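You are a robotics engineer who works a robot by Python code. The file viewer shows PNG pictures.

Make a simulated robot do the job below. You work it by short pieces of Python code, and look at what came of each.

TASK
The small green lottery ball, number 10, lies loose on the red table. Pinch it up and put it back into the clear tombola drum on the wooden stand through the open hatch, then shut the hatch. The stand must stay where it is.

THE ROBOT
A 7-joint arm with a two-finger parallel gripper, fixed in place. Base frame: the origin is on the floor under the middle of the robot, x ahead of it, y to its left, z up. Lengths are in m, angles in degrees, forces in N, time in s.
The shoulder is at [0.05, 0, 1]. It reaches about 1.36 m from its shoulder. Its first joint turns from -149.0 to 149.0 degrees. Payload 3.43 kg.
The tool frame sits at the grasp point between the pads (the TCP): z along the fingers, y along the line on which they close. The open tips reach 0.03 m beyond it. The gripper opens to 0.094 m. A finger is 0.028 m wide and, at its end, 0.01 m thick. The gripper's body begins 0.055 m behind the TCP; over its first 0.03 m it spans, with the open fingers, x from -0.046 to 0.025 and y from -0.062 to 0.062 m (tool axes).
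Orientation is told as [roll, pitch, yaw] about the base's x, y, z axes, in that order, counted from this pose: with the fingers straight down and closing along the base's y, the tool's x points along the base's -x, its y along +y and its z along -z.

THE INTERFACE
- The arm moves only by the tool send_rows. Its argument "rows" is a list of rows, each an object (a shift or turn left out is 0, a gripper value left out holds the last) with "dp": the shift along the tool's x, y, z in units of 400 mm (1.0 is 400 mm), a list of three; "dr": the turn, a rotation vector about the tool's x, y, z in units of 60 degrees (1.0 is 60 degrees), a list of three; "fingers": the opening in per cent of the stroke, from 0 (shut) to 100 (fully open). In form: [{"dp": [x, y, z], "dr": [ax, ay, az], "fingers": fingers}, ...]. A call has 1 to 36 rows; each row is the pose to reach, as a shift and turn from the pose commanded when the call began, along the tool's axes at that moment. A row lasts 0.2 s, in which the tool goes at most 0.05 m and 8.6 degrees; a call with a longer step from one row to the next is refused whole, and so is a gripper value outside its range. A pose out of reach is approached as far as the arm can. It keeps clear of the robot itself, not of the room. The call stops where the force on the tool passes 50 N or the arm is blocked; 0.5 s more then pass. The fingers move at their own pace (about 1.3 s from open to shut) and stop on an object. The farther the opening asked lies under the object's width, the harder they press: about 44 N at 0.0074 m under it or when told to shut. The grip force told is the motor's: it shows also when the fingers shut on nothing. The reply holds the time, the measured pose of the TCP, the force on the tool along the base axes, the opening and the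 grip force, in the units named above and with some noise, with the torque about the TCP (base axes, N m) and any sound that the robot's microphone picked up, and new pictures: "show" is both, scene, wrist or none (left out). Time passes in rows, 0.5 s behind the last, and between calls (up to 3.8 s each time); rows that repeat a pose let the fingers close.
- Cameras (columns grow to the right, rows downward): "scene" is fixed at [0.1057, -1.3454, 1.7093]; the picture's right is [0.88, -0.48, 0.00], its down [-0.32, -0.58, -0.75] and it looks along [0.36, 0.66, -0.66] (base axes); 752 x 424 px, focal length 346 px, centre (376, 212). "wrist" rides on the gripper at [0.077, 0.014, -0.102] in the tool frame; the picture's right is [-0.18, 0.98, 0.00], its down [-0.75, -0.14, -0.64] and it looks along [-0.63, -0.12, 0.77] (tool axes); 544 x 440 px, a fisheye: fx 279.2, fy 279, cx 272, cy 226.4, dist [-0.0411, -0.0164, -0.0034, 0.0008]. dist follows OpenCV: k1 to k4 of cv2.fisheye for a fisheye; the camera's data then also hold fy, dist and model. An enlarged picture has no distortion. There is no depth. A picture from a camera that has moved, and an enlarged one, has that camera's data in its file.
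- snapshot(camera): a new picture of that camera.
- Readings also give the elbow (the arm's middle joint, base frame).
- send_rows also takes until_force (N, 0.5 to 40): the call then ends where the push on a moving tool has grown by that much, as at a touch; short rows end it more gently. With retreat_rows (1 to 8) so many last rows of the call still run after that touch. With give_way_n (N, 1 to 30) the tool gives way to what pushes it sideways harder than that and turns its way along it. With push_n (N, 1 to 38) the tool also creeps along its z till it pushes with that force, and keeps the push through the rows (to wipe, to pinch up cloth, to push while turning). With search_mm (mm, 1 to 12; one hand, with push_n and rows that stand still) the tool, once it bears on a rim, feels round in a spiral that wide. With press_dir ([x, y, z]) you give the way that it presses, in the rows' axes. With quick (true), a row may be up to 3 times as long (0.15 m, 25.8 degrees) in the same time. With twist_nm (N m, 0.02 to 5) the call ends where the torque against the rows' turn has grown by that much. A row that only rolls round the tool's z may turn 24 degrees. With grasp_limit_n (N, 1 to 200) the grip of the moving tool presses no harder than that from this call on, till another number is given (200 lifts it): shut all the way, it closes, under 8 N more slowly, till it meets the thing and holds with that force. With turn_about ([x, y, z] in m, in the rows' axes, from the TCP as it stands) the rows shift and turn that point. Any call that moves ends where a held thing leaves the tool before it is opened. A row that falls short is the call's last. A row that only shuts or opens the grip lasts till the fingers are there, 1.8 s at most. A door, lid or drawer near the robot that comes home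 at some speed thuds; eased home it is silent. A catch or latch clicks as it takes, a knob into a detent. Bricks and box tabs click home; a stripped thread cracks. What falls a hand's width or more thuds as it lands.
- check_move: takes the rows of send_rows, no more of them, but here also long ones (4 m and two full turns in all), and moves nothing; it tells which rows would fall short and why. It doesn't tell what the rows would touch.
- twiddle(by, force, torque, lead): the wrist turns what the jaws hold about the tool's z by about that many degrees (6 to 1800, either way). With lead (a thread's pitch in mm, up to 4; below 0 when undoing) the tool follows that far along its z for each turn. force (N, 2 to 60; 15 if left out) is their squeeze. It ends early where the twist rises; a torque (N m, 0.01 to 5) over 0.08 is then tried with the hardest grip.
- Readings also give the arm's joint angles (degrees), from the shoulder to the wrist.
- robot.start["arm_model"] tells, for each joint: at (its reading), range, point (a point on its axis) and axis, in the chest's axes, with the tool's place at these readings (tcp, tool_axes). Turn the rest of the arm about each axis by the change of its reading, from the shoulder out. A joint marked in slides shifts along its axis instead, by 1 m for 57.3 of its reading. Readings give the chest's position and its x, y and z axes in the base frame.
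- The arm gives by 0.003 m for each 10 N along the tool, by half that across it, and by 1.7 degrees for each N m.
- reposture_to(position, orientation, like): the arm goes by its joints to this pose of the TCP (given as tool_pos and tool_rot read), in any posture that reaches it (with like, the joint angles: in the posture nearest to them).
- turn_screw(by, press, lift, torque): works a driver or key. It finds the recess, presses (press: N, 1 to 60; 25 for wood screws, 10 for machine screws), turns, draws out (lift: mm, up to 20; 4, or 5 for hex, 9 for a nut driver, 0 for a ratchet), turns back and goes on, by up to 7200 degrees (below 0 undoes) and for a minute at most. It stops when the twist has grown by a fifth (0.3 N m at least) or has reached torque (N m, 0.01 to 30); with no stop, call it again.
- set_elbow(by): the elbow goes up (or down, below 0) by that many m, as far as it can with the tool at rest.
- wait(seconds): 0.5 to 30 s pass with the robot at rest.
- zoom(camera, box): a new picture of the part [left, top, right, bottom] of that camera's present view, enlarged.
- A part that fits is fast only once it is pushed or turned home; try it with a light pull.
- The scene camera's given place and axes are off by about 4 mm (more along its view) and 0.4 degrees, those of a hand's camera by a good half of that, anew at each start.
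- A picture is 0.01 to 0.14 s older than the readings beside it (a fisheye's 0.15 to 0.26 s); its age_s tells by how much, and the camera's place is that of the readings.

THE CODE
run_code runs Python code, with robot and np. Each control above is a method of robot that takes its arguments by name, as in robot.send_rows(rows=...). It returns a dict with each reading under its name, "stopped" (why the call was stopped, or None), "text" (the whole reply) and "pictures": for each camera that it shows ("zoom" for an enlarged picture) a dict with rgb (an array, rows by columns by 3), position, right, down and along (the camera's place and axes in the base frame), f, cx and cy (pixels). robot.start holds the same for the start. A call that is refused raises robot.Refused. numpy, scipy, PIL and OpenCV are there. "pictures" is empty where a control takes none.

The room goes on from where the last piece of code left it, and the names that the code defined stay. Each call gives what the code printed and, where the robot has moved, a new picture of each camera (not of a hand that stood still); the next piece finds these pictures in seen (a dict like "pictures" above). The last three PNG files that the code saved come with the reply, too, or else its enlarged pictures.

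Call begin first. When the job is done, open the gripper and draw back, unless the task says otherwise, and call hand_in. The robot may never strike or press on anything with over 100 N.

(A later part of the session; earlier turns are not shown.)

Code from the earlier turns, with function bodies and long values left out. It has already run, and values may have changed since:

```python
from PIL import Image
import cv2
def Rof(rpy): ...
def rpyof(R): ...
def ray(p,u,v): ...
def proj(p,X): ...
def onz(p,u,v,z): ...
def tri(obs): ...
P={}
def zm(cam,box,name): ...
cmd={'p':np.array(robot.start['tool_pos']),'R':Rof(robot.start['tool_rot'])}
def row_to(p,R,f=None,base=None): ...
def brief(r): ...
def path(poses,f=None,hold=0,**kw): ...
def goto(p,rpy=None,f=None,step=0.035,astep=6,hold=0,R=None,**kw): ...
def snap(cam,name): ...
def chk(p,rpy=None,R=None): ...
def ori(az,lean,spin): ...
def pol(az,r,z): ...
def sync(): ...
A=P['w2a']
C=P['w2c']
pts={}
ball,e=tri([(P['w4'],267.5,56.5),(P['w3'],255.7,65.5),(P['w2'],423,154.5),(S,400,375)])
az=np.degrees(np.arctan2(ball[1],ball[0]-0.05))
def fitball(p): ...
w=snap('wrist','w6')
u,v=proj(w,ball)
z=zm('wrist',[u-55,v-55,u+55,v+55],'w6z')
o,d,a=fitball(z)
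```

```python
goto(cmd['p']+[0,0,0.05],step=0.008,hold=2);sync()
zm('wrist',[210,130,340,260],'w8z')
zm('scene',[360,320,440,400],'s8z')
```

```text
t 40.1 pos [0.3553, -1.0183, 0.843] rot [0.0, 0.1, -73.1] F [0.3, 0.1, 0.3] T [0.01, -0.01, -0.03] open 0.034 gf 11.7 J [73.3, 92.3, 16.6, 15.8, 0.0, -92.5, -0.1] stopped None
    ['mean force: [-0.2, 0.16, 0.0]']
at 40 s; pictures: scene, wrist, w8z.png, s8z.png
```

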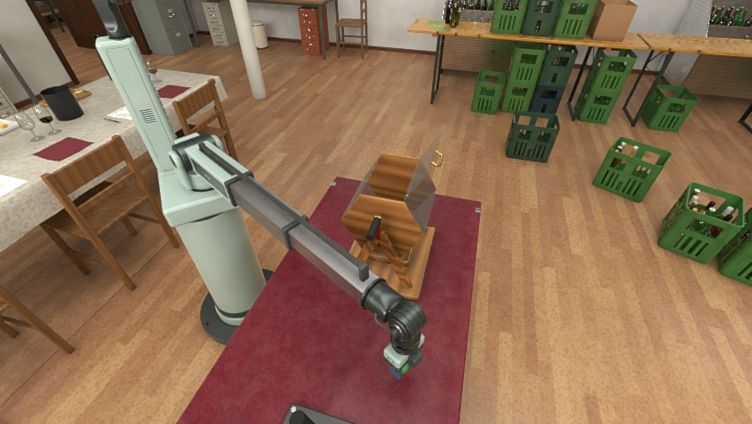

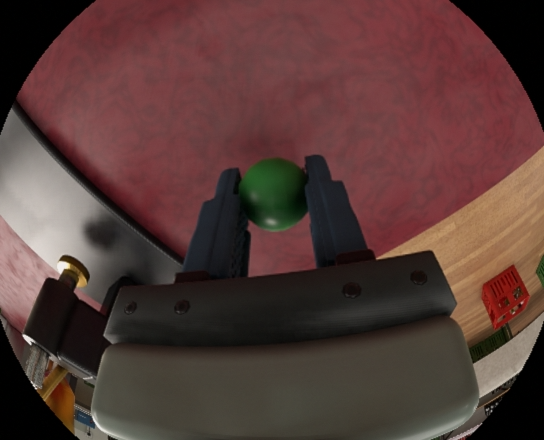

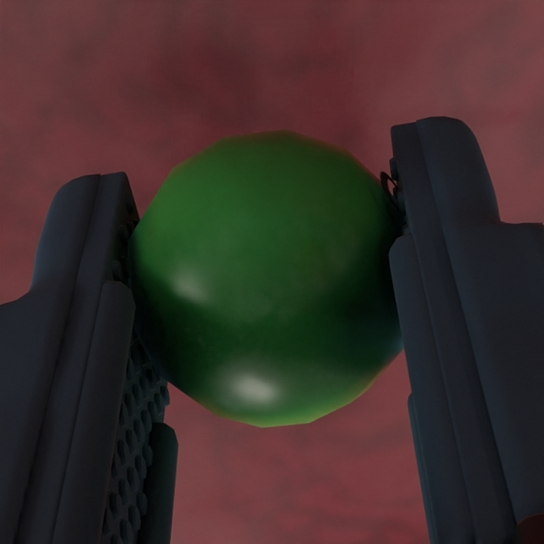

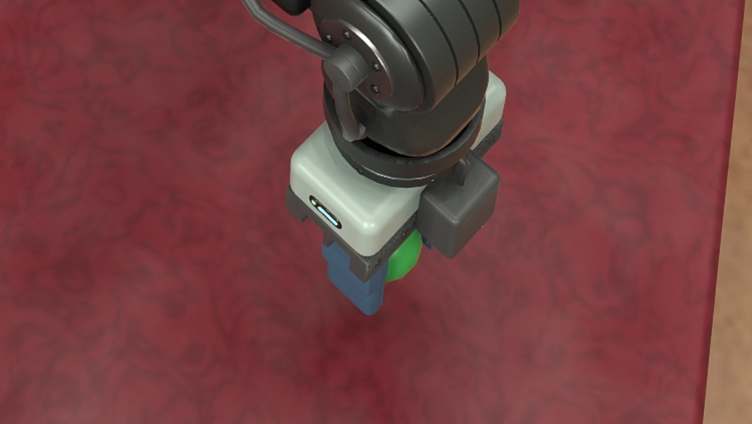

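```python
r=goto(pol(az,1.04,1.15),R=ori(az,3,0),step=0.025,hold=1);sync()
assert r['opening']>0.03 and not r['stopped']
r=goto(pol(az,0.9,1.28),R=ori(az,20,0),step=0.025,hold=1);sync()
assert r['opening']>0.03 and not r['stopped']
r=goto(pol(-62,0.80,1.28),R=ori(-62,20,3),step=0.025);sync()
assert r['opening']>0.03 and not r['stopped']
r=goto(pol(-51.4,0.80,1.28),R=ori(-45,20,0),step=0.025,hold=2);sync()
w=snap('wrist','w9')
zm('scene',[300,40,480,230],'s9')
```

```text
t 43.1 pos [0.3467, -0.9951, 1.1502] rot [0.2, -3.0, -73.7] F [0.5, 0.0, 0.2] T [0.02, 0.04, -0.01] open 0.034 gf 11.6 J [73.4, 108.8, 17.2, 16.4, 0.1, -105.7, 0.3] stopped None
t 45.1 pos [0.308, -0.863, 1.2807] rot [-0.2, -20.0, -73.2] F [0.8, 0.3, -0.3] T [0.0, -0.01, -0.01] open 0.034 gf 11.2 J [73.3, 119.4, 13.4, 12.7, -0.3, -99.3, -0.2] stopped None
t 47.1 pos [0.4265, -0.7048, 1.2778] rot [-1.3, -20.2, -58.7] F [0.9, 1.1, -0.1] T [-0.02, 0.02, 0.0] open 0.034 gf 11.7 J [61.9, 122.5, 10.8, 10.1, -0.1, -102.3, -3.0] stopped None
t 48.8 pos [0.5503, -0.6288, 1.2823] rot [0.3, -19.8, -45.0] F [0.6, 0.1, 0.2] T [0.0, 0.02, 0.0] open 0.034 gf 11.1 J [52.2, 122.6, 11.0, 10.4, 2.7, -103.0, -6.0] stopped None
    ['mean force: [0.08, 0.04, 0.25]']
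at 49 s; pictures: scene, wrist, w9.png, s9.png
```

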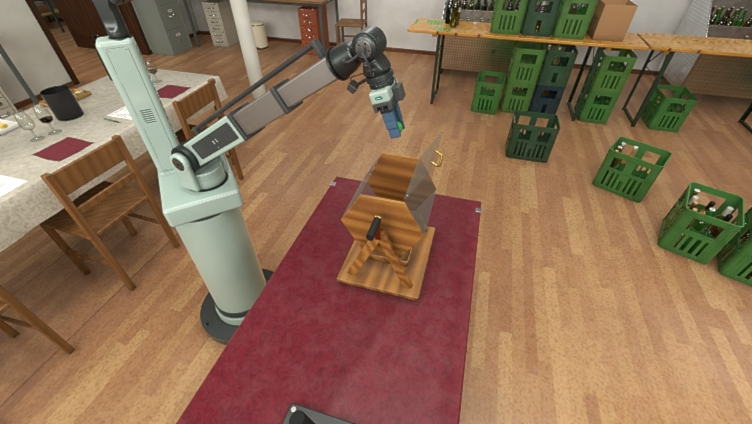

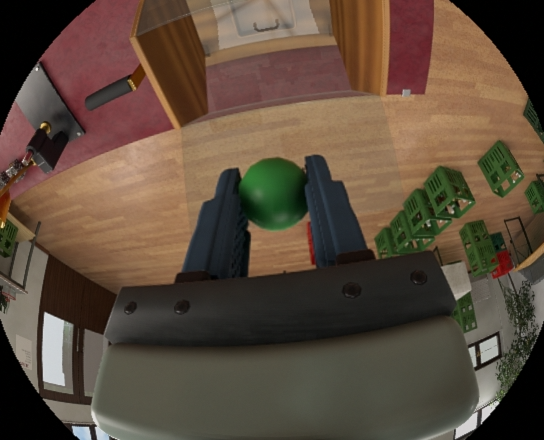

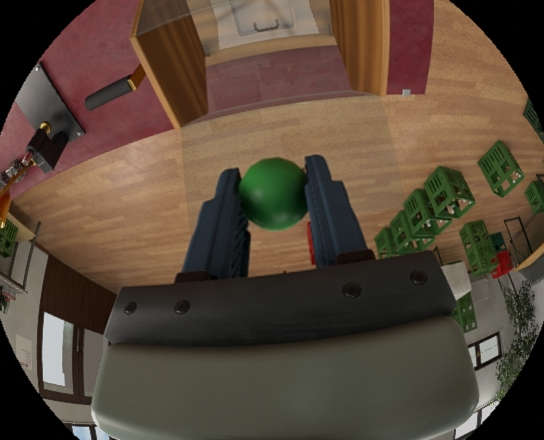

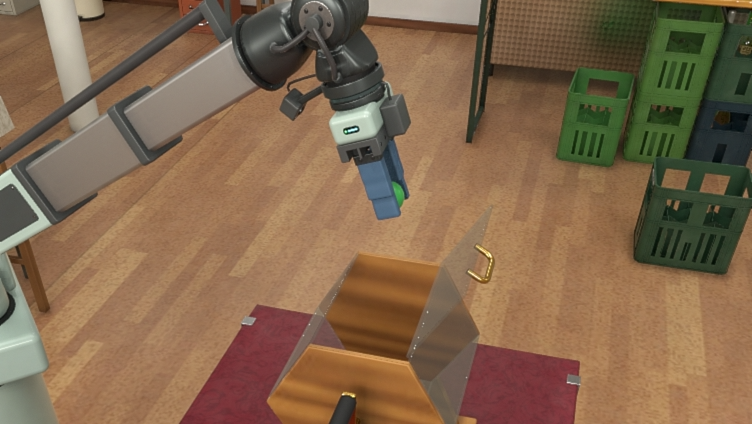

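```python
C0=np.array([0.550,-0.626,0]);E=np.array([1,-1,0])/2**.5;AX=np.array([1,1,0])/2**.5
def D(e,a,z): return C0+e*E+a*AX+np.array([0,0,z])
def toD(X): X=np.array(X);return np.array([(X-C0)@E,(X-C0)@AX,X[2]])
for n,X in pts.items(): print(n,toD(X))
r=goto(D(-0.008,0,1.16),R=ori(-45,5,0),step=0.015,hold=2);sync()
w=snap('wrist','w10')
def overlay(p,segs,name,scale=2):
    im=cv2.resize(np.ascontiguousarray(p['rgb']),None,fx=scale,fy=scale,interpolation=cv2.INTER_CUBIC)
    for a,b in segs:
        for t in np.linspace(0,1,9):
            u,v=proj(p,a+(b-a)*t)
            if abs(u)<5000 and abs(v)<5000: cv2.circle(im,(int(u*scale),int(v*scale)),2,(0,255,255),-1)
    Image.fromarray(im).save(name+'.png')
rim=[D(-0.062,-0.112,1.112),D(-0.062,0.112,1.112),D(0.062,0.112,1.112),D(0.062,-0.112,1.112)]
rs=[(rim[i],rim[(i+1)%4]) for i in range(4)]
overlay(w,rs,'ov')
zm('scene',[320,80,470,230],'s10')
```

```text
hatch_far [0.12   0.1086 1.2156]
hatch_near [ 0.1191 -0.1066  1.2157]
foot_far [0.1123 0.0316 1.1968]
foot_near [ 0.1122 -0.0284  1.197 ]
hinge_far [0.0621 0.1119 1.1125]
edge_far [-0.0616  0.1114  1.1127]
edge_near [-0.0618 -0.1123  1.1116]
out_far [0.1262 0.1171 0.9986]
out_near [ 0.1257 -0.1111  0.9977]
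in_near [-0.1271 -0.1106  0.9975]
t 51.1 pos [0.5427, -0.6177, 1.1585] rot [-0.4, -5.1, -45.0] F [-0.2, 0.3, -0.3] T [0.0, 0.02, -0.04] open 0.034 gf 12.4 J [51.6, 114.9, 10.4, 9.8, 0.4, -109.8, -6.4] stopped None
    ['mean force: [-0.08, -0.08, -0.39]']
at 51 s; pictures: scene, wrist, w10.png, ov.png, s10.png
```

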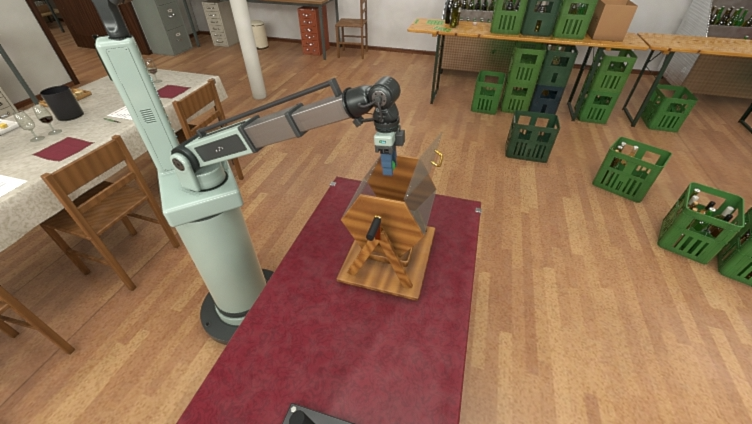

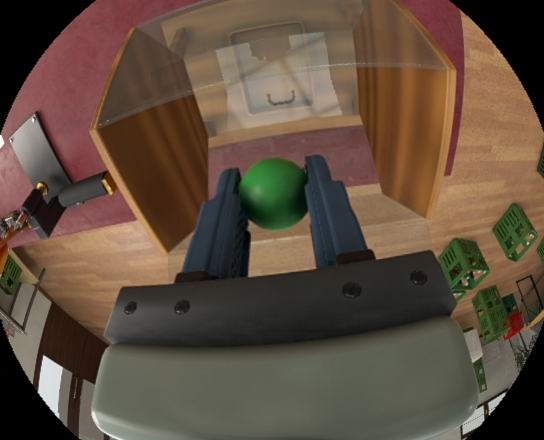

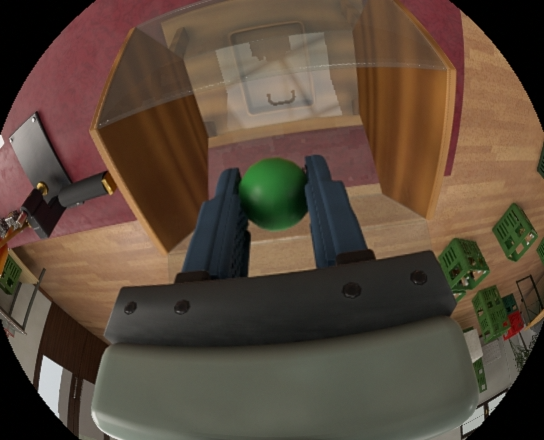

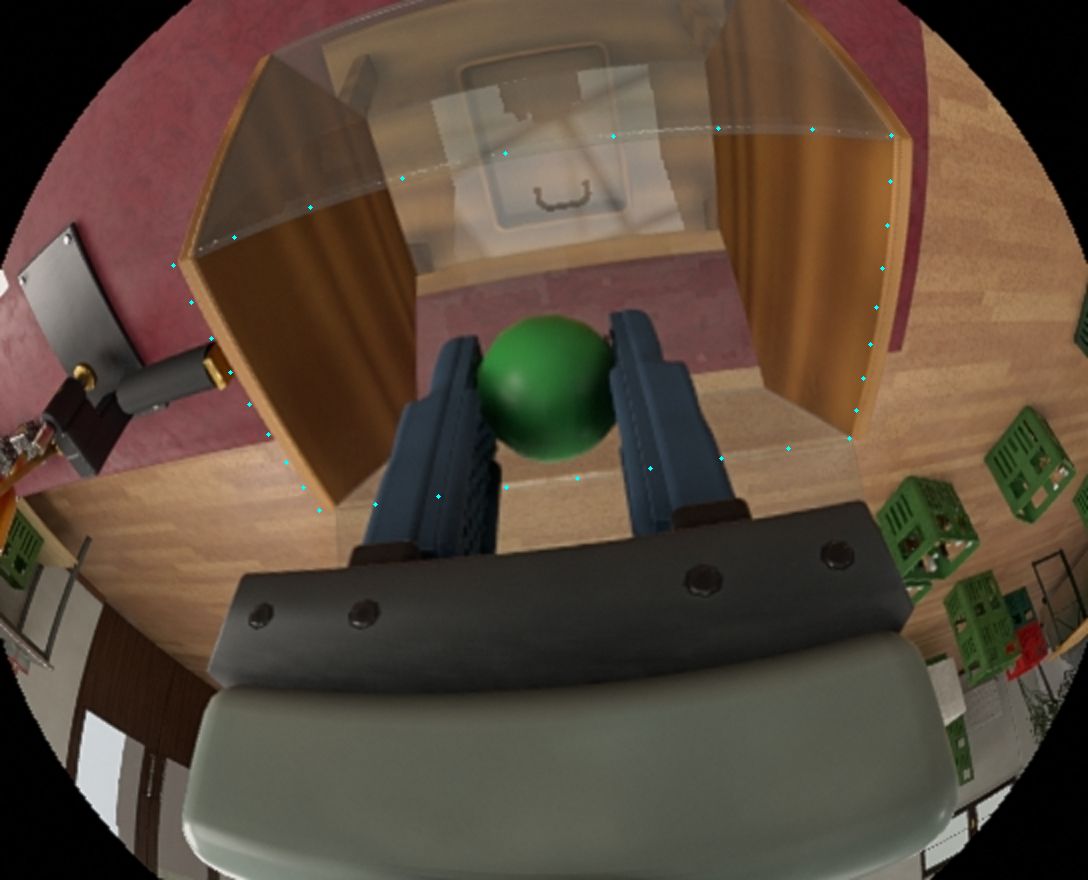

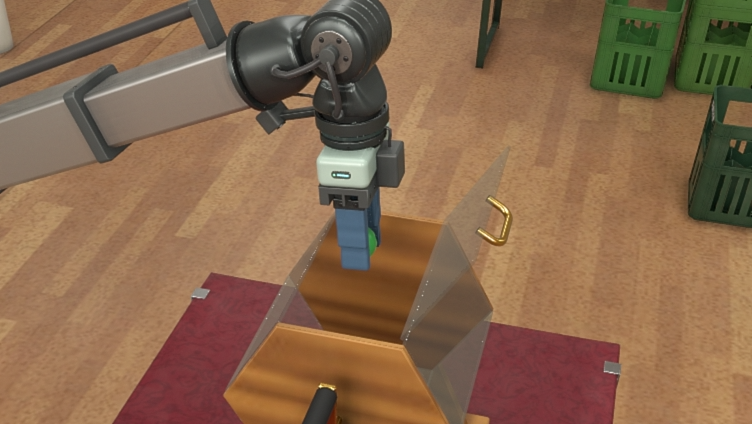

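```python
C0=C0+0.004*AX
r=goto(D(-0.007,0,1.10),R=ori(-45,0,0),step=0.008,until_force=3);sync()
assert not r['stopped']
r=goto(D(-0.007,0,1.045),R=ori(-45,0,0),step=0.005,hold=2,until_force=3);sync()
print(toD(cmd['p']))
zm('scene',[330,110,460,230],'s11')
```

```text
t 53.9 pos [0.5483, -0.6181, 1.1001] rot [0.1, -0.1, -45.0] F [0.2, -0.1, 0.3] T [0.01, -0.01, 0.0] open 0.034 gf 11.6 J [51.2, 110.7, 10.3, 9.7, 0.2, -110.6, -6.1] stopped None
t 56.9 pos [0.5464, -0.6211, 1.0461] rot [0.2, -0.1, -45.0] F [-0.1, 0.1, -0.3] T [0.0, -0.02, -0.02] open 0.034 gf 11.1 J [51.3, 107.1, 9.8, 9.2, 0.2, -107.1, -6.3] stopped None
    ['mean force: [0.36, -0.06, -0.19]']
[-0.006  -0.0031  1.0461]
at 57 s; pictures: scene, wrist, s11.png
```

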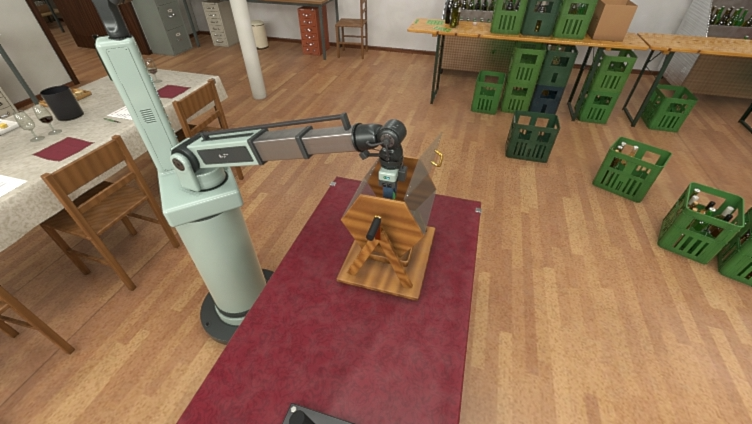

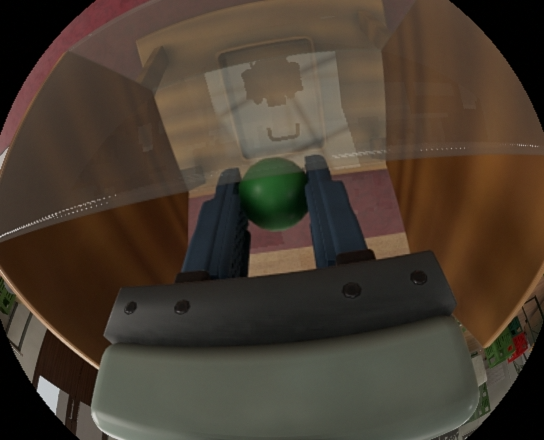

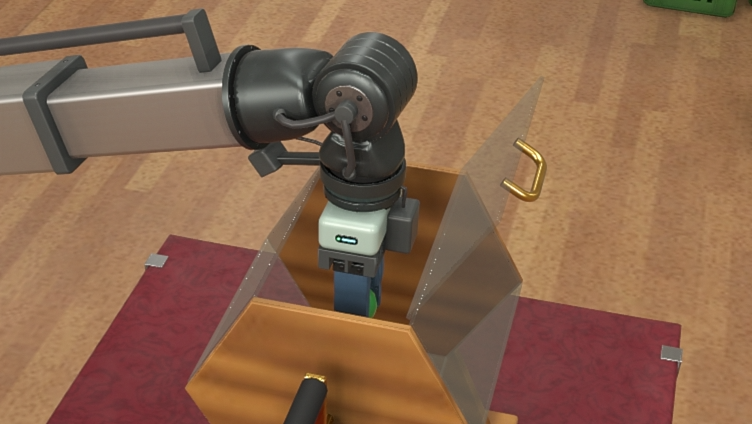

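```python
r=goto(D(-0.008,0,1.023),R=ori(-45,0,0),step=0.003,hold=2,until_force=2.5);sync()
print(toD(cmd['p']))
zm('scene',[330,110,460,230],'s12')
if not r['stopped']:
    r=path([(cmd['p'],cmd['R'])],f=58,hold=4);sync()
    r=robot.wait(seconds=2);brief(r)
    snap('wrist','w12')
```

```text
t 59.0 pos [0.5476, -0.6154, 1.0207] rot [0.0, 0.4, -45.0] F [0.3, 0.4, -0.3] T [-0.01, -0.02, -0.01] open 0.034 gf 11.7 J [51.0, 105.6, 9.6, 9.0, 0.0, -106.0, -6.0] stopped None
    ['mean force: [-0.16, 0.14, -0.13]']
[-0.0092  0.0018  1.0207]
t 60.9 pos [0.5476, -0.6154, 1.0207] rot [0.0, 0.4, -45.0] F [0.5, -0.2, 0.7] T [0.01, 0.04, 0.0] open 0.0538 gf 0.1 J [51.0, 105.6, 9.6, 9.0, 0.0, -106.0, -6.1] stopped None
    ['mean force: [-0.05, 0.02, -0.27]', 'heard: thud']
t 62.9 pos [0.5476, -0.6154, 1.0207] rot [0.0, 0.4, -45.0] F [-0.6, -0.2, -0.1] T [-0.01, 0.04, 0.0] open 0.0538 gf 0.0 J [51.0, 105.6, 9.6, 9.0, 0.0, -106.0, -6.1] stopped None
    ['mean force: [-0.03, 0.16, 0.06]']
at 63 s; pictures: scene, wrist, s12.png, w12.png
```

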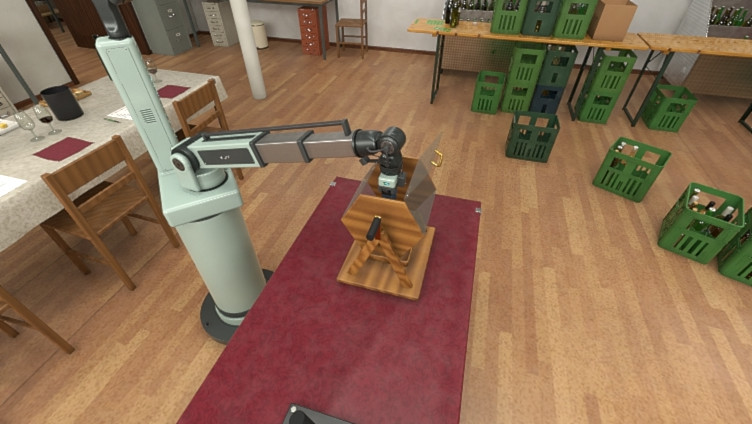

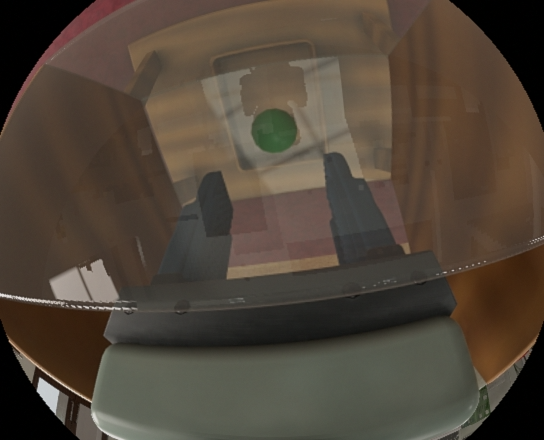

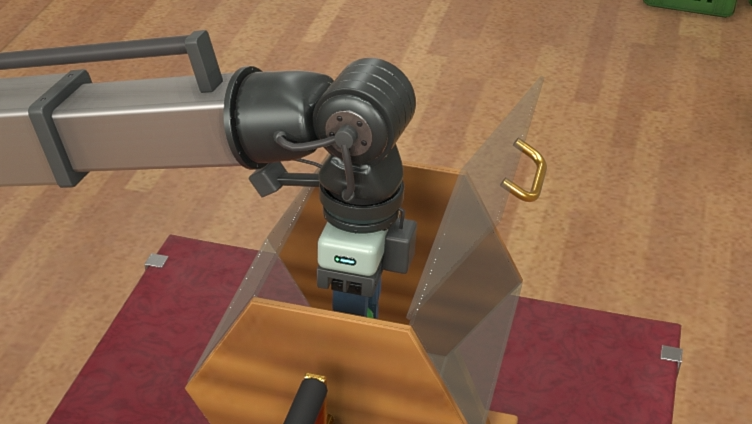

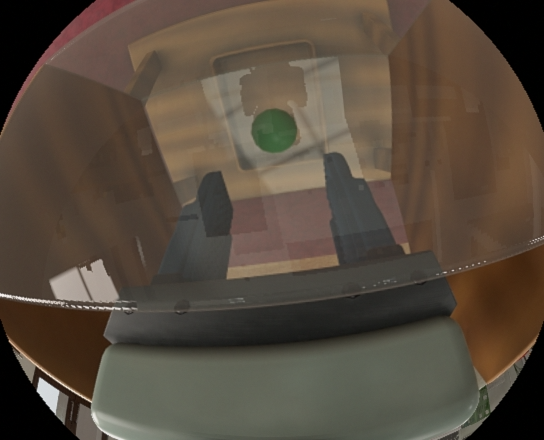

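```python
r=goto(D(-0.008,0,1.10),R=ori(-45,0,0),step=0.01,until_force=4);sync()
assert not r['stopped']
r=goto(D(-0.008,0,1.17),R=ori(-45,7,0),step=0.015,hold=1);sync()
r=goto(D(0.0,0,1.29),R=ori(-45,16,0),f=100,step=0.02,hold=1);sync()
r=goto(D(0.10,0,1.29),R=ori(-45,13,0),step=0.02,hold=3);sync()
w=snap('wrist','h1')
u,v=proj(w,D(0.125,0,1.19));print(u,v)
zm('wrist',[u-80,v-80,u+80,v+80],'h1z')
r=goto(D(0.17,0,1.265),R=ori(-45,9,0),step=0.02,hold=3);sync()
w=snap('wrist','h2')
u,v=proj(w,D(0.125,0,1.19));print(u,v)
zm('wrist',[u-80,max(0,v-80),u+80,max(0,v-80)+160],'h2z')
Image.fromarray(P['h1']['rgb']).save('h1b.png')
Image.fromarray(np.hstack([P['h1z']['rgb'],P['h2z']['rgb']])).save('hz.png')
zm('scene',[410,130,460,180],'s_handle')
```

```text
t 66.5 pos [0.5474, -0.618, 1.1007] rot [0.1, -0.2, -45.0] F [-1.3, 0.1, -0.2] T [-0.03, -0.02, -0.04] open 0.0538 gf 0.1 J [51.2, 110.8, 10.3, 9.7, 0.2, -110.7, -6.1] stopped None
t 68.0 pos [0.5495, -0.6166, 1.1709] rot [-0.2, -6.7, -44.9] F [0.2, 0.0, -0.3] T [0.01, 0.02, -0.02] open 0.0538 gf 0.1 J [51.2, 115.6, 10.4, 9.8, 0.6, -108.8, -6.0] stopped None
t 69.6 pos [0.5491, -0.6231, 1.2896] rot [0.1, -16.1, -45.1] F [0.5, -0.5, -0.5] T [-0.03, 0.01, -0.02] open 0.0938 gf 0.1 J [51.7, 123.0, 11.4, 10.8, 2.1, -106.9, -5.8] stopped None
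t 71.5 pos [0.6244, -0.6925, 1.288] rot [0.0, -13.4, -44.9] F [-0.3, 0.2, 0.2] T [0.0, -0.02, 0.02] open 0.0938 gf 0.1 J [50.6, 119.6, 14.1, 13.5, 1.3, -106.2, -5.0] stopped None
    ['mean force: [0.28, -0.07, -0.39]']
270.1694829667716 136.1142645829038
t 73.0 pos [0.6737, -0.7442, 1.2661] rot [-0.2, -9.0, -44.9] F [0.2, 0.1, 0.1] T [-0.01, -0.02, 0.0] open 0.0938 gf 0.0 J [50.2, 116.3, 16.0, 15.4, 0.6, -107.3, -5.0] stopped None
    ['mean force: [-0.04, -0.17, -0.64]']
255.73486996796998 69.68654960543063
at 73 s; pictures: scene, wrist, h1b.png, hz.png, s_handle.png
```

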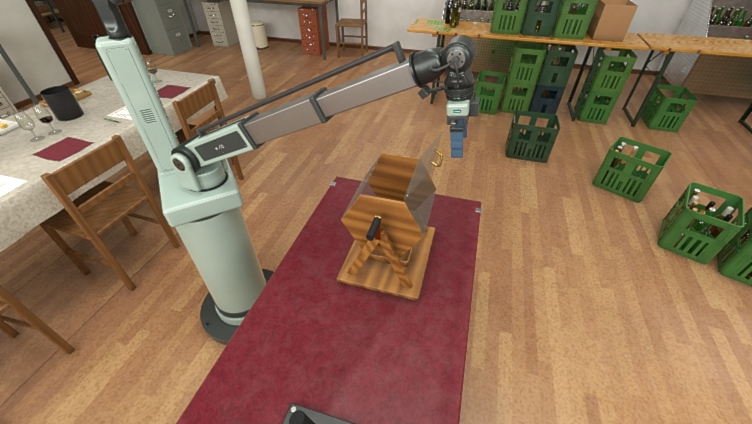

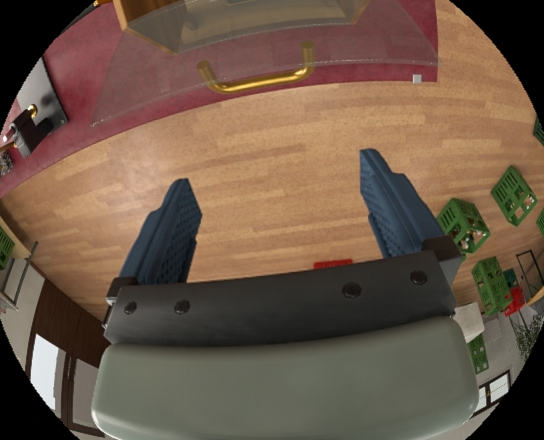

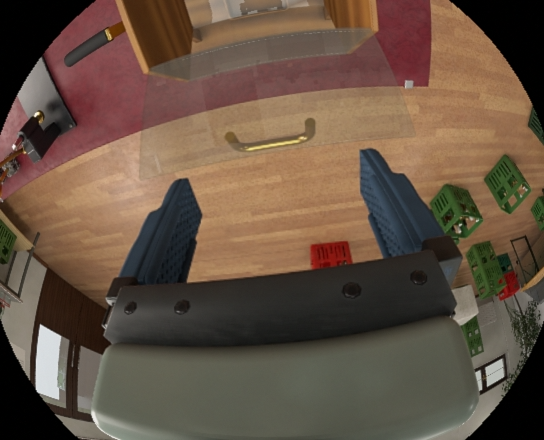

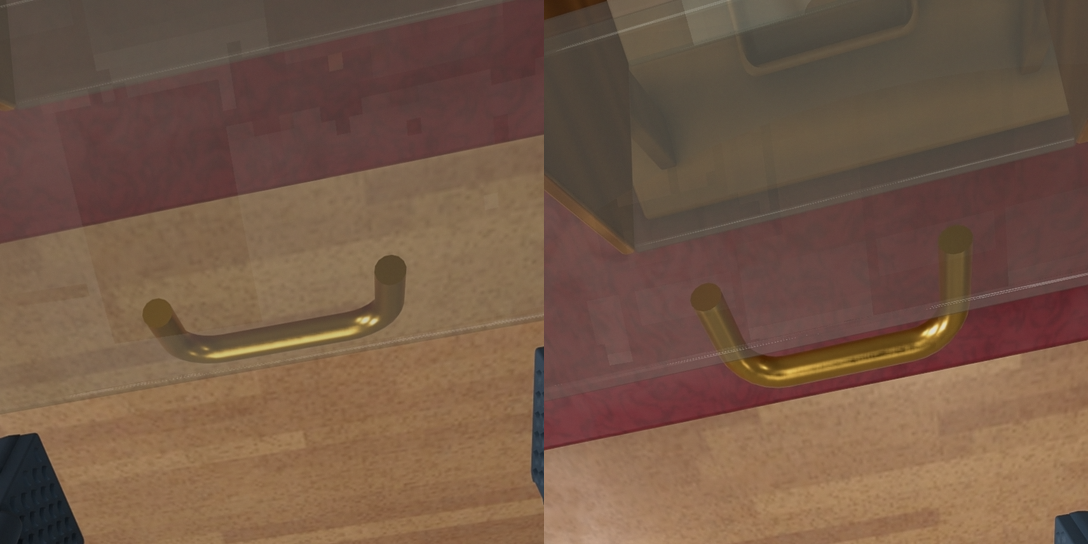

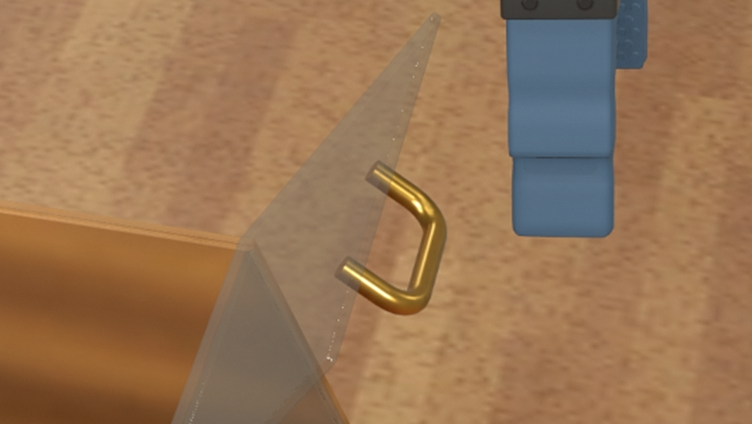

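```python
H1=P['h1z'];H2=P['h2z'];SH=P['s_handle']
for n,o in dict(near=[(H1,157.5,313),(H2,706-544,296)],far=[(H1,390,269),(H2,955-544,239)]).items():
    X,e=tri(o);print(n,toD(X),e)
for n,o in dict(near=[(H1,157.5,313),(H2,706-544,296),(C,356,349)],far=[(H1,390,269),(H2,955-544,239),(C,98,310)]).items():
    X,e=tri(o);print(n,toD(X),e)
def line2(obs):
    A_=np.zeros((2,2));b=np.zeros(2);L=[]
    for ob in obs:
        o,d=ray(*ob);o=toD(o)[[0,2]];d=np.array([d@E,d[2]]);d/=np.linalg.norm(d);L.append((o,d))
        Mx=np.eye(2)-np.outer(d,d);A_+=Mx;b+=Mx@o
    X=np.linalg.solve(A_,b);return X,[round(float((X-o)[0]*d[1]-(X-o)[1]*d[0]),4) for o,d in L]
print('bar',line2([(H1,285,339),(H2,850-544,360)]),line2([(H1,285,339),(H2,850-544,360),(C,230,231)]),line2([(H1,285,339),(H2,850-544,360),(C,230,231),(SH,428,262)]))
print('free edge',line2([(H1,285,362),(H2,850-544,323)]),line2([(H1,285,362),(H2,850-544,323),(C,230,261)]))
print('hinge',line2([(P['w10'],270,241.5),(H2,600-544,38)]), line2([(P['w10'],270,241.5),(H2,600-544,38),(A,200,286)]))
print('hinge corners',[toD(tri(o)[0]) for o in ([(P['w10'],166,253),(P['w9'],177,128)],[(P['w10'],429,219),(P['w9'],385,96)])])
print('near corners',[toD(tri(o)[0]) for o in ([(P['w10'],91,130),(P['w9'],133,38)],)])
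```

```text
near [ 0.1107 -0.0273  1.2014] [0.0002, 0.0002]
far [0.1111 0.0316 1.2005] [0.0003, 0.0003]
near [ 0.1072 -0.027   1.2073] [0.001, 0.0027, 0.0033]
far [0.107  0.03   1.2082] [0.001, 0.0027, 0.0025]
bar (array([0.1356, 1.187 ]), [-0.0, -0.0]) (array([0.1319, 1.1919]), [0.0001, 0.002, -0.0021]) (array([0.1375, 1.1806]), [0.0022, 0.0002, -0.0036, 0.0015])
free edge (array([0.117 , 1.2213]), [-0.0, -0.0]) (array([0.1148, 1.2239]), [0.0002, 0.0014, -0.0016])
hinge (array([0.064 , 1.1099]), [-0.0, 0.0]) (array([0.061 , 1.1118]), [0.0006, 0.0031, -0.0035])
hinge corners [array([ 0.06  , -0.11  ,  1.1111]), array([0.0663, 0.1176, 1.1074])]
near corners [array([-0.064 , -0.1045,  1.1202])]
at 73 s; pictures: none, as the robot has not moved
```

```python
Hh=np.array([0.063,1.113])
def un(th):
    t=np.radians(th);return np.array([-np.cos(t),np.sin(t)]),np.array([np.sin(t),np.cos(t)])
def zx(l):
    t=np.radians(l);return np.array([np.sin(t),-np.cos(t)]),np.array([-np.cos(t),-np.sin(t)])
a0=0.002
def pose2(tcp,l): return D(tcp[0],a0,tcp[1]),ori(-45,l,0)
zt,xt=zx(5)
p,R=pose2(np.array([0.148,1.188])-0.019*zt,5)
print(toD(p));chk(p,R=R)
r=goto(p+[0,0,0.05],R=ori(-45,7,0),step=0.01,hold=1);sync()
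r=goto(p,R=R,step=0.005,hold=2,until_force=2.5);sync()
print(toD(cmd['p']))
w=snap('wrist','h3')
zm('wrist',[165,70,395,270],'h3z')
zm('scene',[405,125,465,185],'s_h3')
```

```text
[0.1463 0.002  1.2069]
every row is in reach
t 74.2 pos [0.6565, -0.7253, 1.2598] rot [0.0, -7.0, -45.0] F [0.0, -0.3, -0.4] T [-0.02, 0.04, -0.04] open 0.0938 gf 0.0 J [50.2, 116.4, 15.4, 14.9, 0.5, -109.4, -4.9] stopped None
t 76.9 pos [0.6584, -0.7263, 1.2061] rot [0.2, -4.8, -45.1] F [-0.4, -0.6, 1.1] T [-0.01, 0.05, 0.02] open 0.0938 gf 0.0 J [50.2, 113.5, 15.0, 14.5, 0.8, -108.8, -4.9] stopped None
    ['mean force: [0.16, -0.01, -0.57]']
[0.1476 0.0017 1.2061]
at 77 s; pictures: scene, wrist, h3.png, h3z.png, s_h3.png
```

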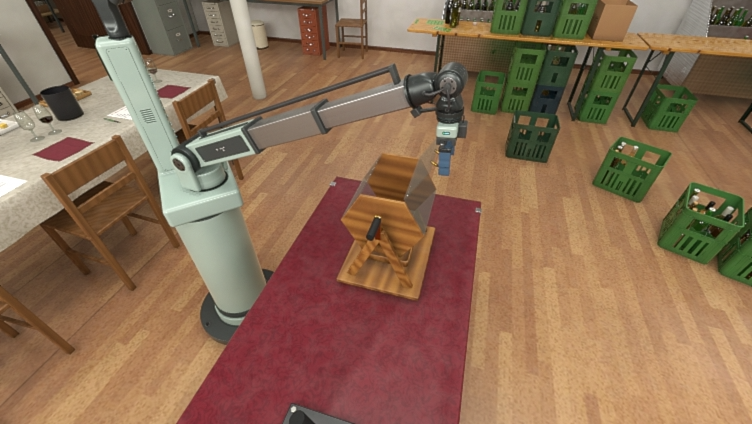

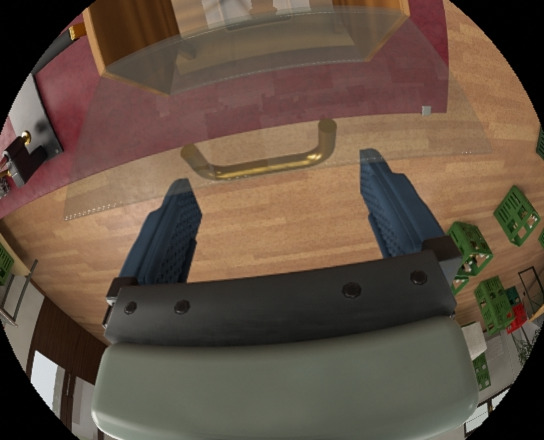

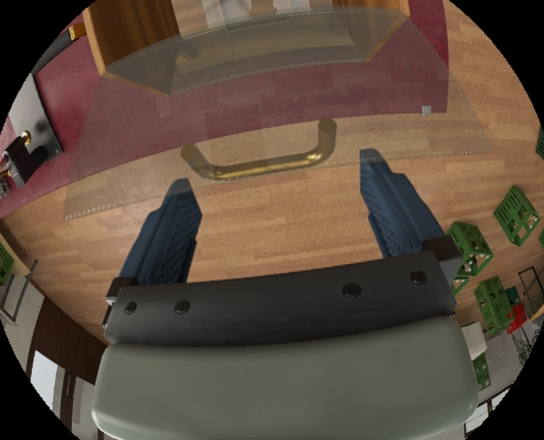

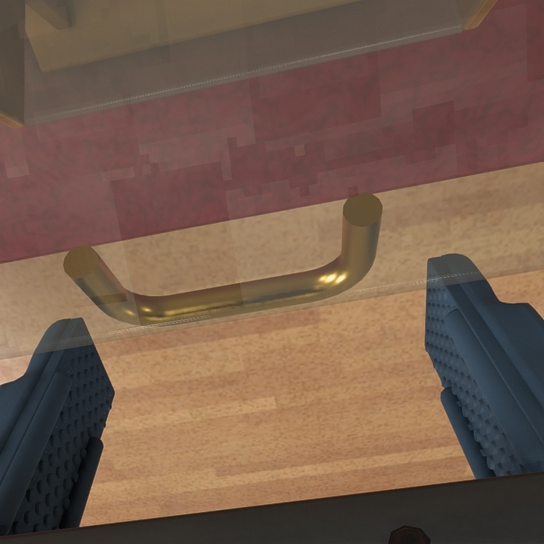

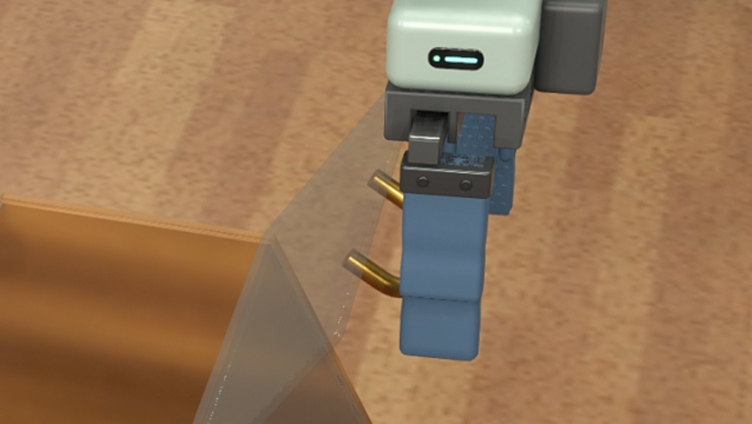

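```python
H3=P['h3z']
for n,o in dict(near=[(H1,157.5,313),(H2,706-544,296),(H3,82,262)],far=[(H1,390,269),(H2,955-544,239),(H3,362,209)]).items():
    X,e=tri(o);print(n,toD(X),e)
print('bar',line2([(H1,285,339),(H2,850-544,360),(H3,240,297)]))
print('edge',line2([(H1,285,362),(H2,850-544,323),(H3,240,310)]))
def push_pose(th,l):
    u,n=un(th);zt,xt=zx(l)
    F=Hh+0.121*u+0.002*n;G=Hh+0.099*u+0.016*n
    # tcp.xt = F.xt-0.0145 ; tcp.zt = G.zt-0.019
    tcp=(F@xt-0.0145)*xt+(G@zt-0.019)*zt
    return tcp,(G-tcp)@xt
for th in (119.5,112,106,100): print(th,push_pose(th,6))
poses=[]
t0=toD(cmd['p'])[[0,2]];t1=push_pose(119.5,5)[0]
for s in np.linspace(0.25,1,4): poses.append(pose2(t0+(t1-t0)*s,5))
for th in np.linspace(118,108,7): poses.append(pose2(push_pose(th,5.5)[0],5.5))
r=path(poses,hold=3,until_force=4);sync();print(toD(cmd['p']))
w=snap('wrist','h4')
zm('wrist',[165,70,395,270],'h4z')
zm('scene',[395,120,465,190],'s_h4')
```

```text
near [ 0.1112 -0.0273  1.2001] [0.0006, 0.0003, 0.0007]
far [0.1112 0.0316 1.2004] [0.0002, 0.0003, 0.0001]
bar (array([0.1358, 1.1857]), [0.0006, 0.0002, -0.0008])
edge (array([0.1172, 1.2202]), [0.0006, 0.0002, -0.0007])
119.5 (array([0.1395, 1.2118]), np.float64(0.01587784776865224))
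112 (array([0.1253, 1.219 ]), np.float64(0.012467108081264573))
106 (array([0.1134, 1.2237]), np.float64(0.009760771091215014))
100 (array([0.101 , 1.2274]), np.float64(0.007106358084837493))
t 79.9 pos [0.6389, -0.7051, 1.2221] rot [-0.1, -5.4, -45.0] F [-0.7, -0.4, -0.4] T [-0.01, -0.01, 0.05] open 0.0938 gf 0.0 J [50.2, 115.1, 14.4, 13.8, 0.4, -109.7, -5.0] stopped None
    ['mean force: [-0.04, 0.11, -0.17]']
[0.1188 0.0029 1.2221]
at 80 s; pictures: scene, wrist, h4.png, h4z.png, s_h4.png
```

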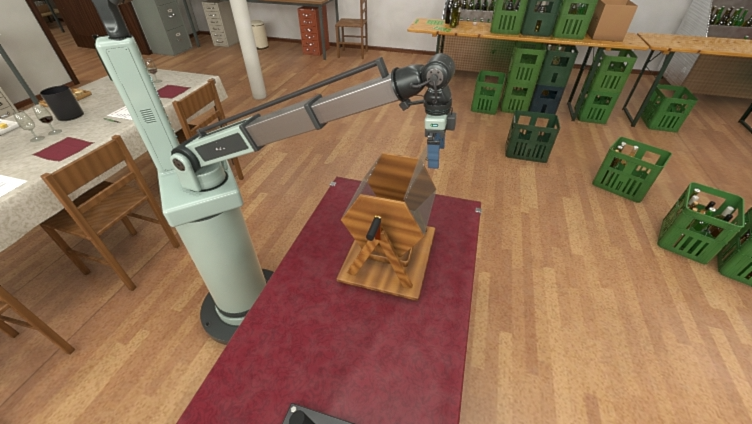

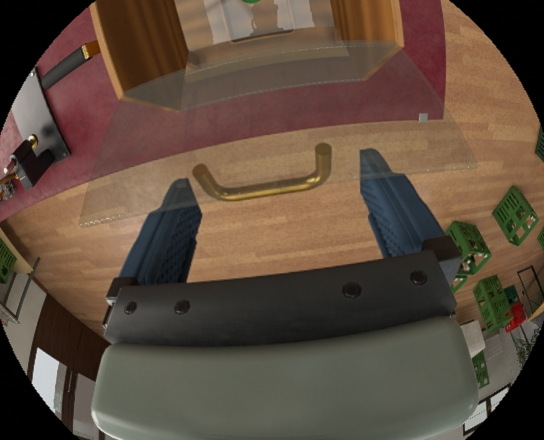

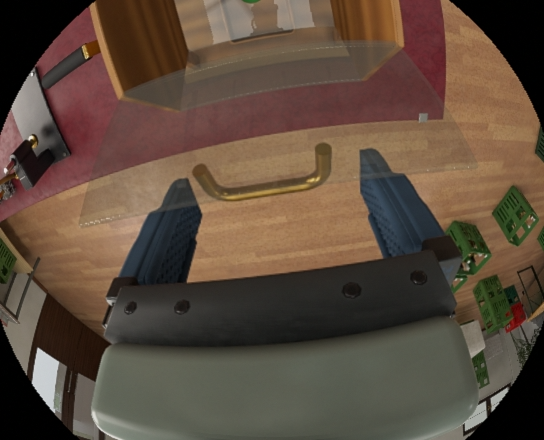

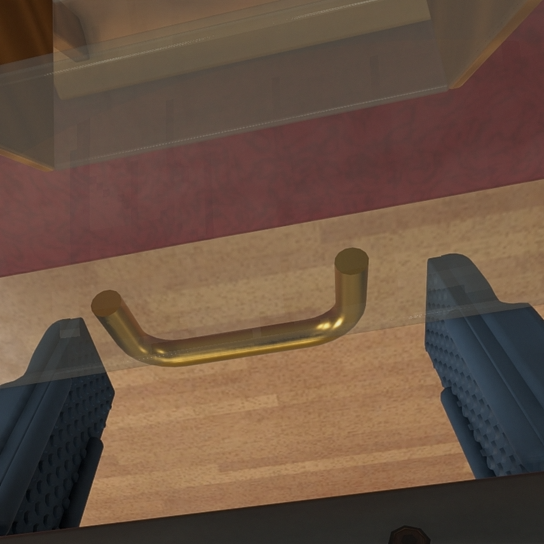

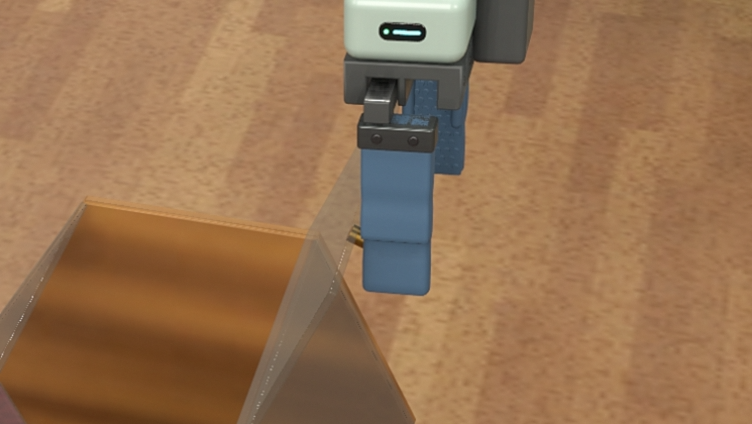

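```python
def feet(p,n_uv,f_uv,sp=0.0589):
    o,d1=ray(p,*n_uv);_,d2=ray(p,*f_uv)
    t=np.linalg.lstsq(np.c_[-d1,d2],sp*AX,rcond=None)[0]
    X1=o+t[0]*d1;X2=o+t[1]*d2;m=(X1+X2)/2
    q=toD(m)[[0,2]]-Hh
    return toD(m),np.linalg.norm(q),np.degrees(np.arctan2(q[1],-q[0])),cmd['R'].T@(m-cmd['p'])
print(feet(H3,(82,262),(362,209))[:3])
print(feet(P['h4z'],(106,304),(351,261)))
poses=[pose2(push_pose(th,6.5)[0],6.5) for th in np.linspace(106.5,101,5)]
r=path(poses,hold=3,until_force=4);sync();print(toD(cmd['p']))
w=snap('wrist','h5')
zm('wrist',[165,70,395,270],'h5z')
zm('scene',[390,120,460,190],'s_h5')
```

```text
(array([0.1119, 0.0023, 1.1987]), np.float64(0.09864752831836783), np.float64(119.70951158815225))
(array([0.0968, 0.0021, 1.2079]), np.float64(0.10076585107939362), np.float64(109.57222828357577), array([ 0.0233, -0.0008,  0.012 ]))
t 81.7 pos [0.6249, -0.6943, 1.2273] rot [0.2, -6.4, -45.1] F [0.5, 1.0, 0.0] T [0.02, 0.03, 0.02] open 0.0938 gf 0.1 J [50.5, 115.8, 13.9, 13.4, 0.9, -109.5, -5.2] stopped None
    ['mean force: [0.08, -0.15, 0.13]']
[0.1013 0.0007 1.2273]
at 82 s; pictures: scene, wrist, h5.png, h5z.png, s_h5.png
```

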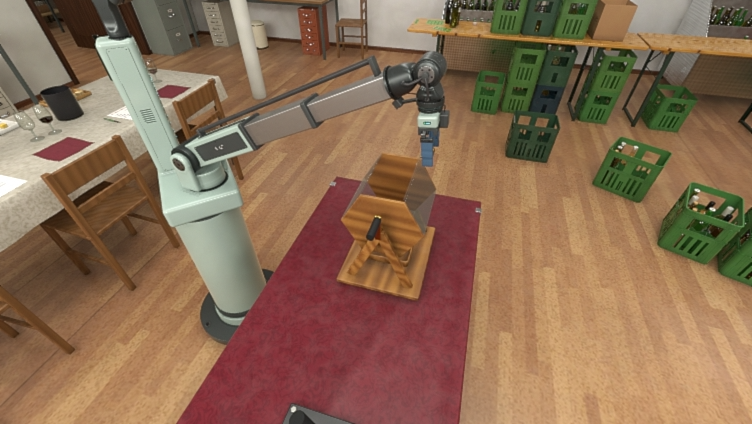

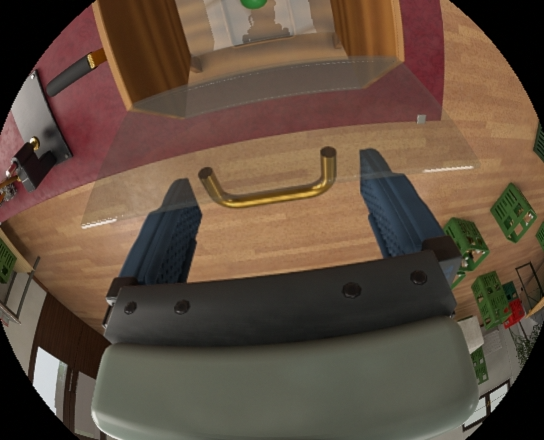

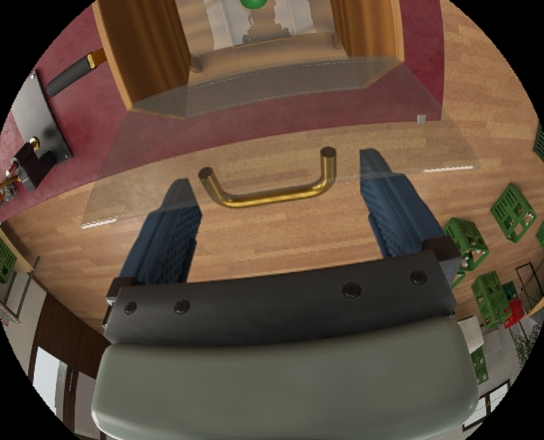

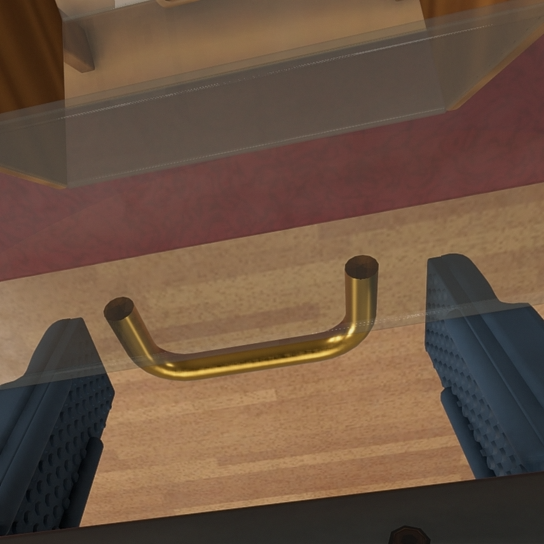

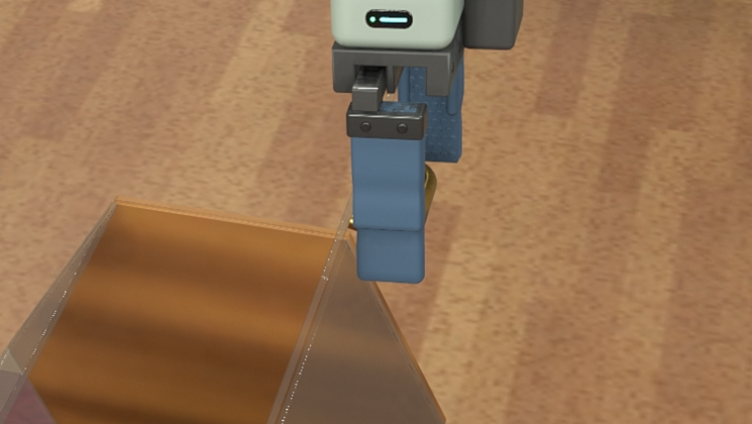

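```python
ft=feet(P['h5z'],(118,309),(361,267));print(ft)
r=goto(cmd['p']+0.0008*AX,f=80,hold=2);sync()
r=path([(cmd['p'],cmd['R'])],f=0,hold=6,grasp_limit_n=4.5);sync();print(toD(cmd['p']))
zm('wrist',[165,70,395,270],'h6z')
```

```text
(array([0.083 , 0.0014, 1.2117]), np.float64(0.10071842766872603), np.float64(101.47469372633837), array([0.0198, 0.0006, 0.0135]))
t 83.7 pos [0.6247, -0.6936, 1.2263] rot [0.1, -6.4, -45.1] F [-0.4, 0.6, -1.0] T [0.01, 0.0, 0.0] open 0.076 gf 0.1 J [50.4, 115.8, 13.9, 13.4, 0.8, -109.5, -5.1] stopped None
    ['mean force: [-0.01, 0.16, 0.24]']
t 86.5 pos [0.6251, -0.6961, 1.2273] rot [-0.2, -6.4, -45.0] F [-2.7, -3.7, -0.7] T [0.01, -0.02, 0.06] open 0.0669 gf 5.2 J [50.5, 115.8, 13.9, 13.4, 0.3, -109.4, -5.3] stopped None
    ['mean force: [-2.53, -2.52, -0.01]']
[ 0.1027 -0.0005  1.2273]
at 87 s; pictures: scene, wrist, h6z.png
```

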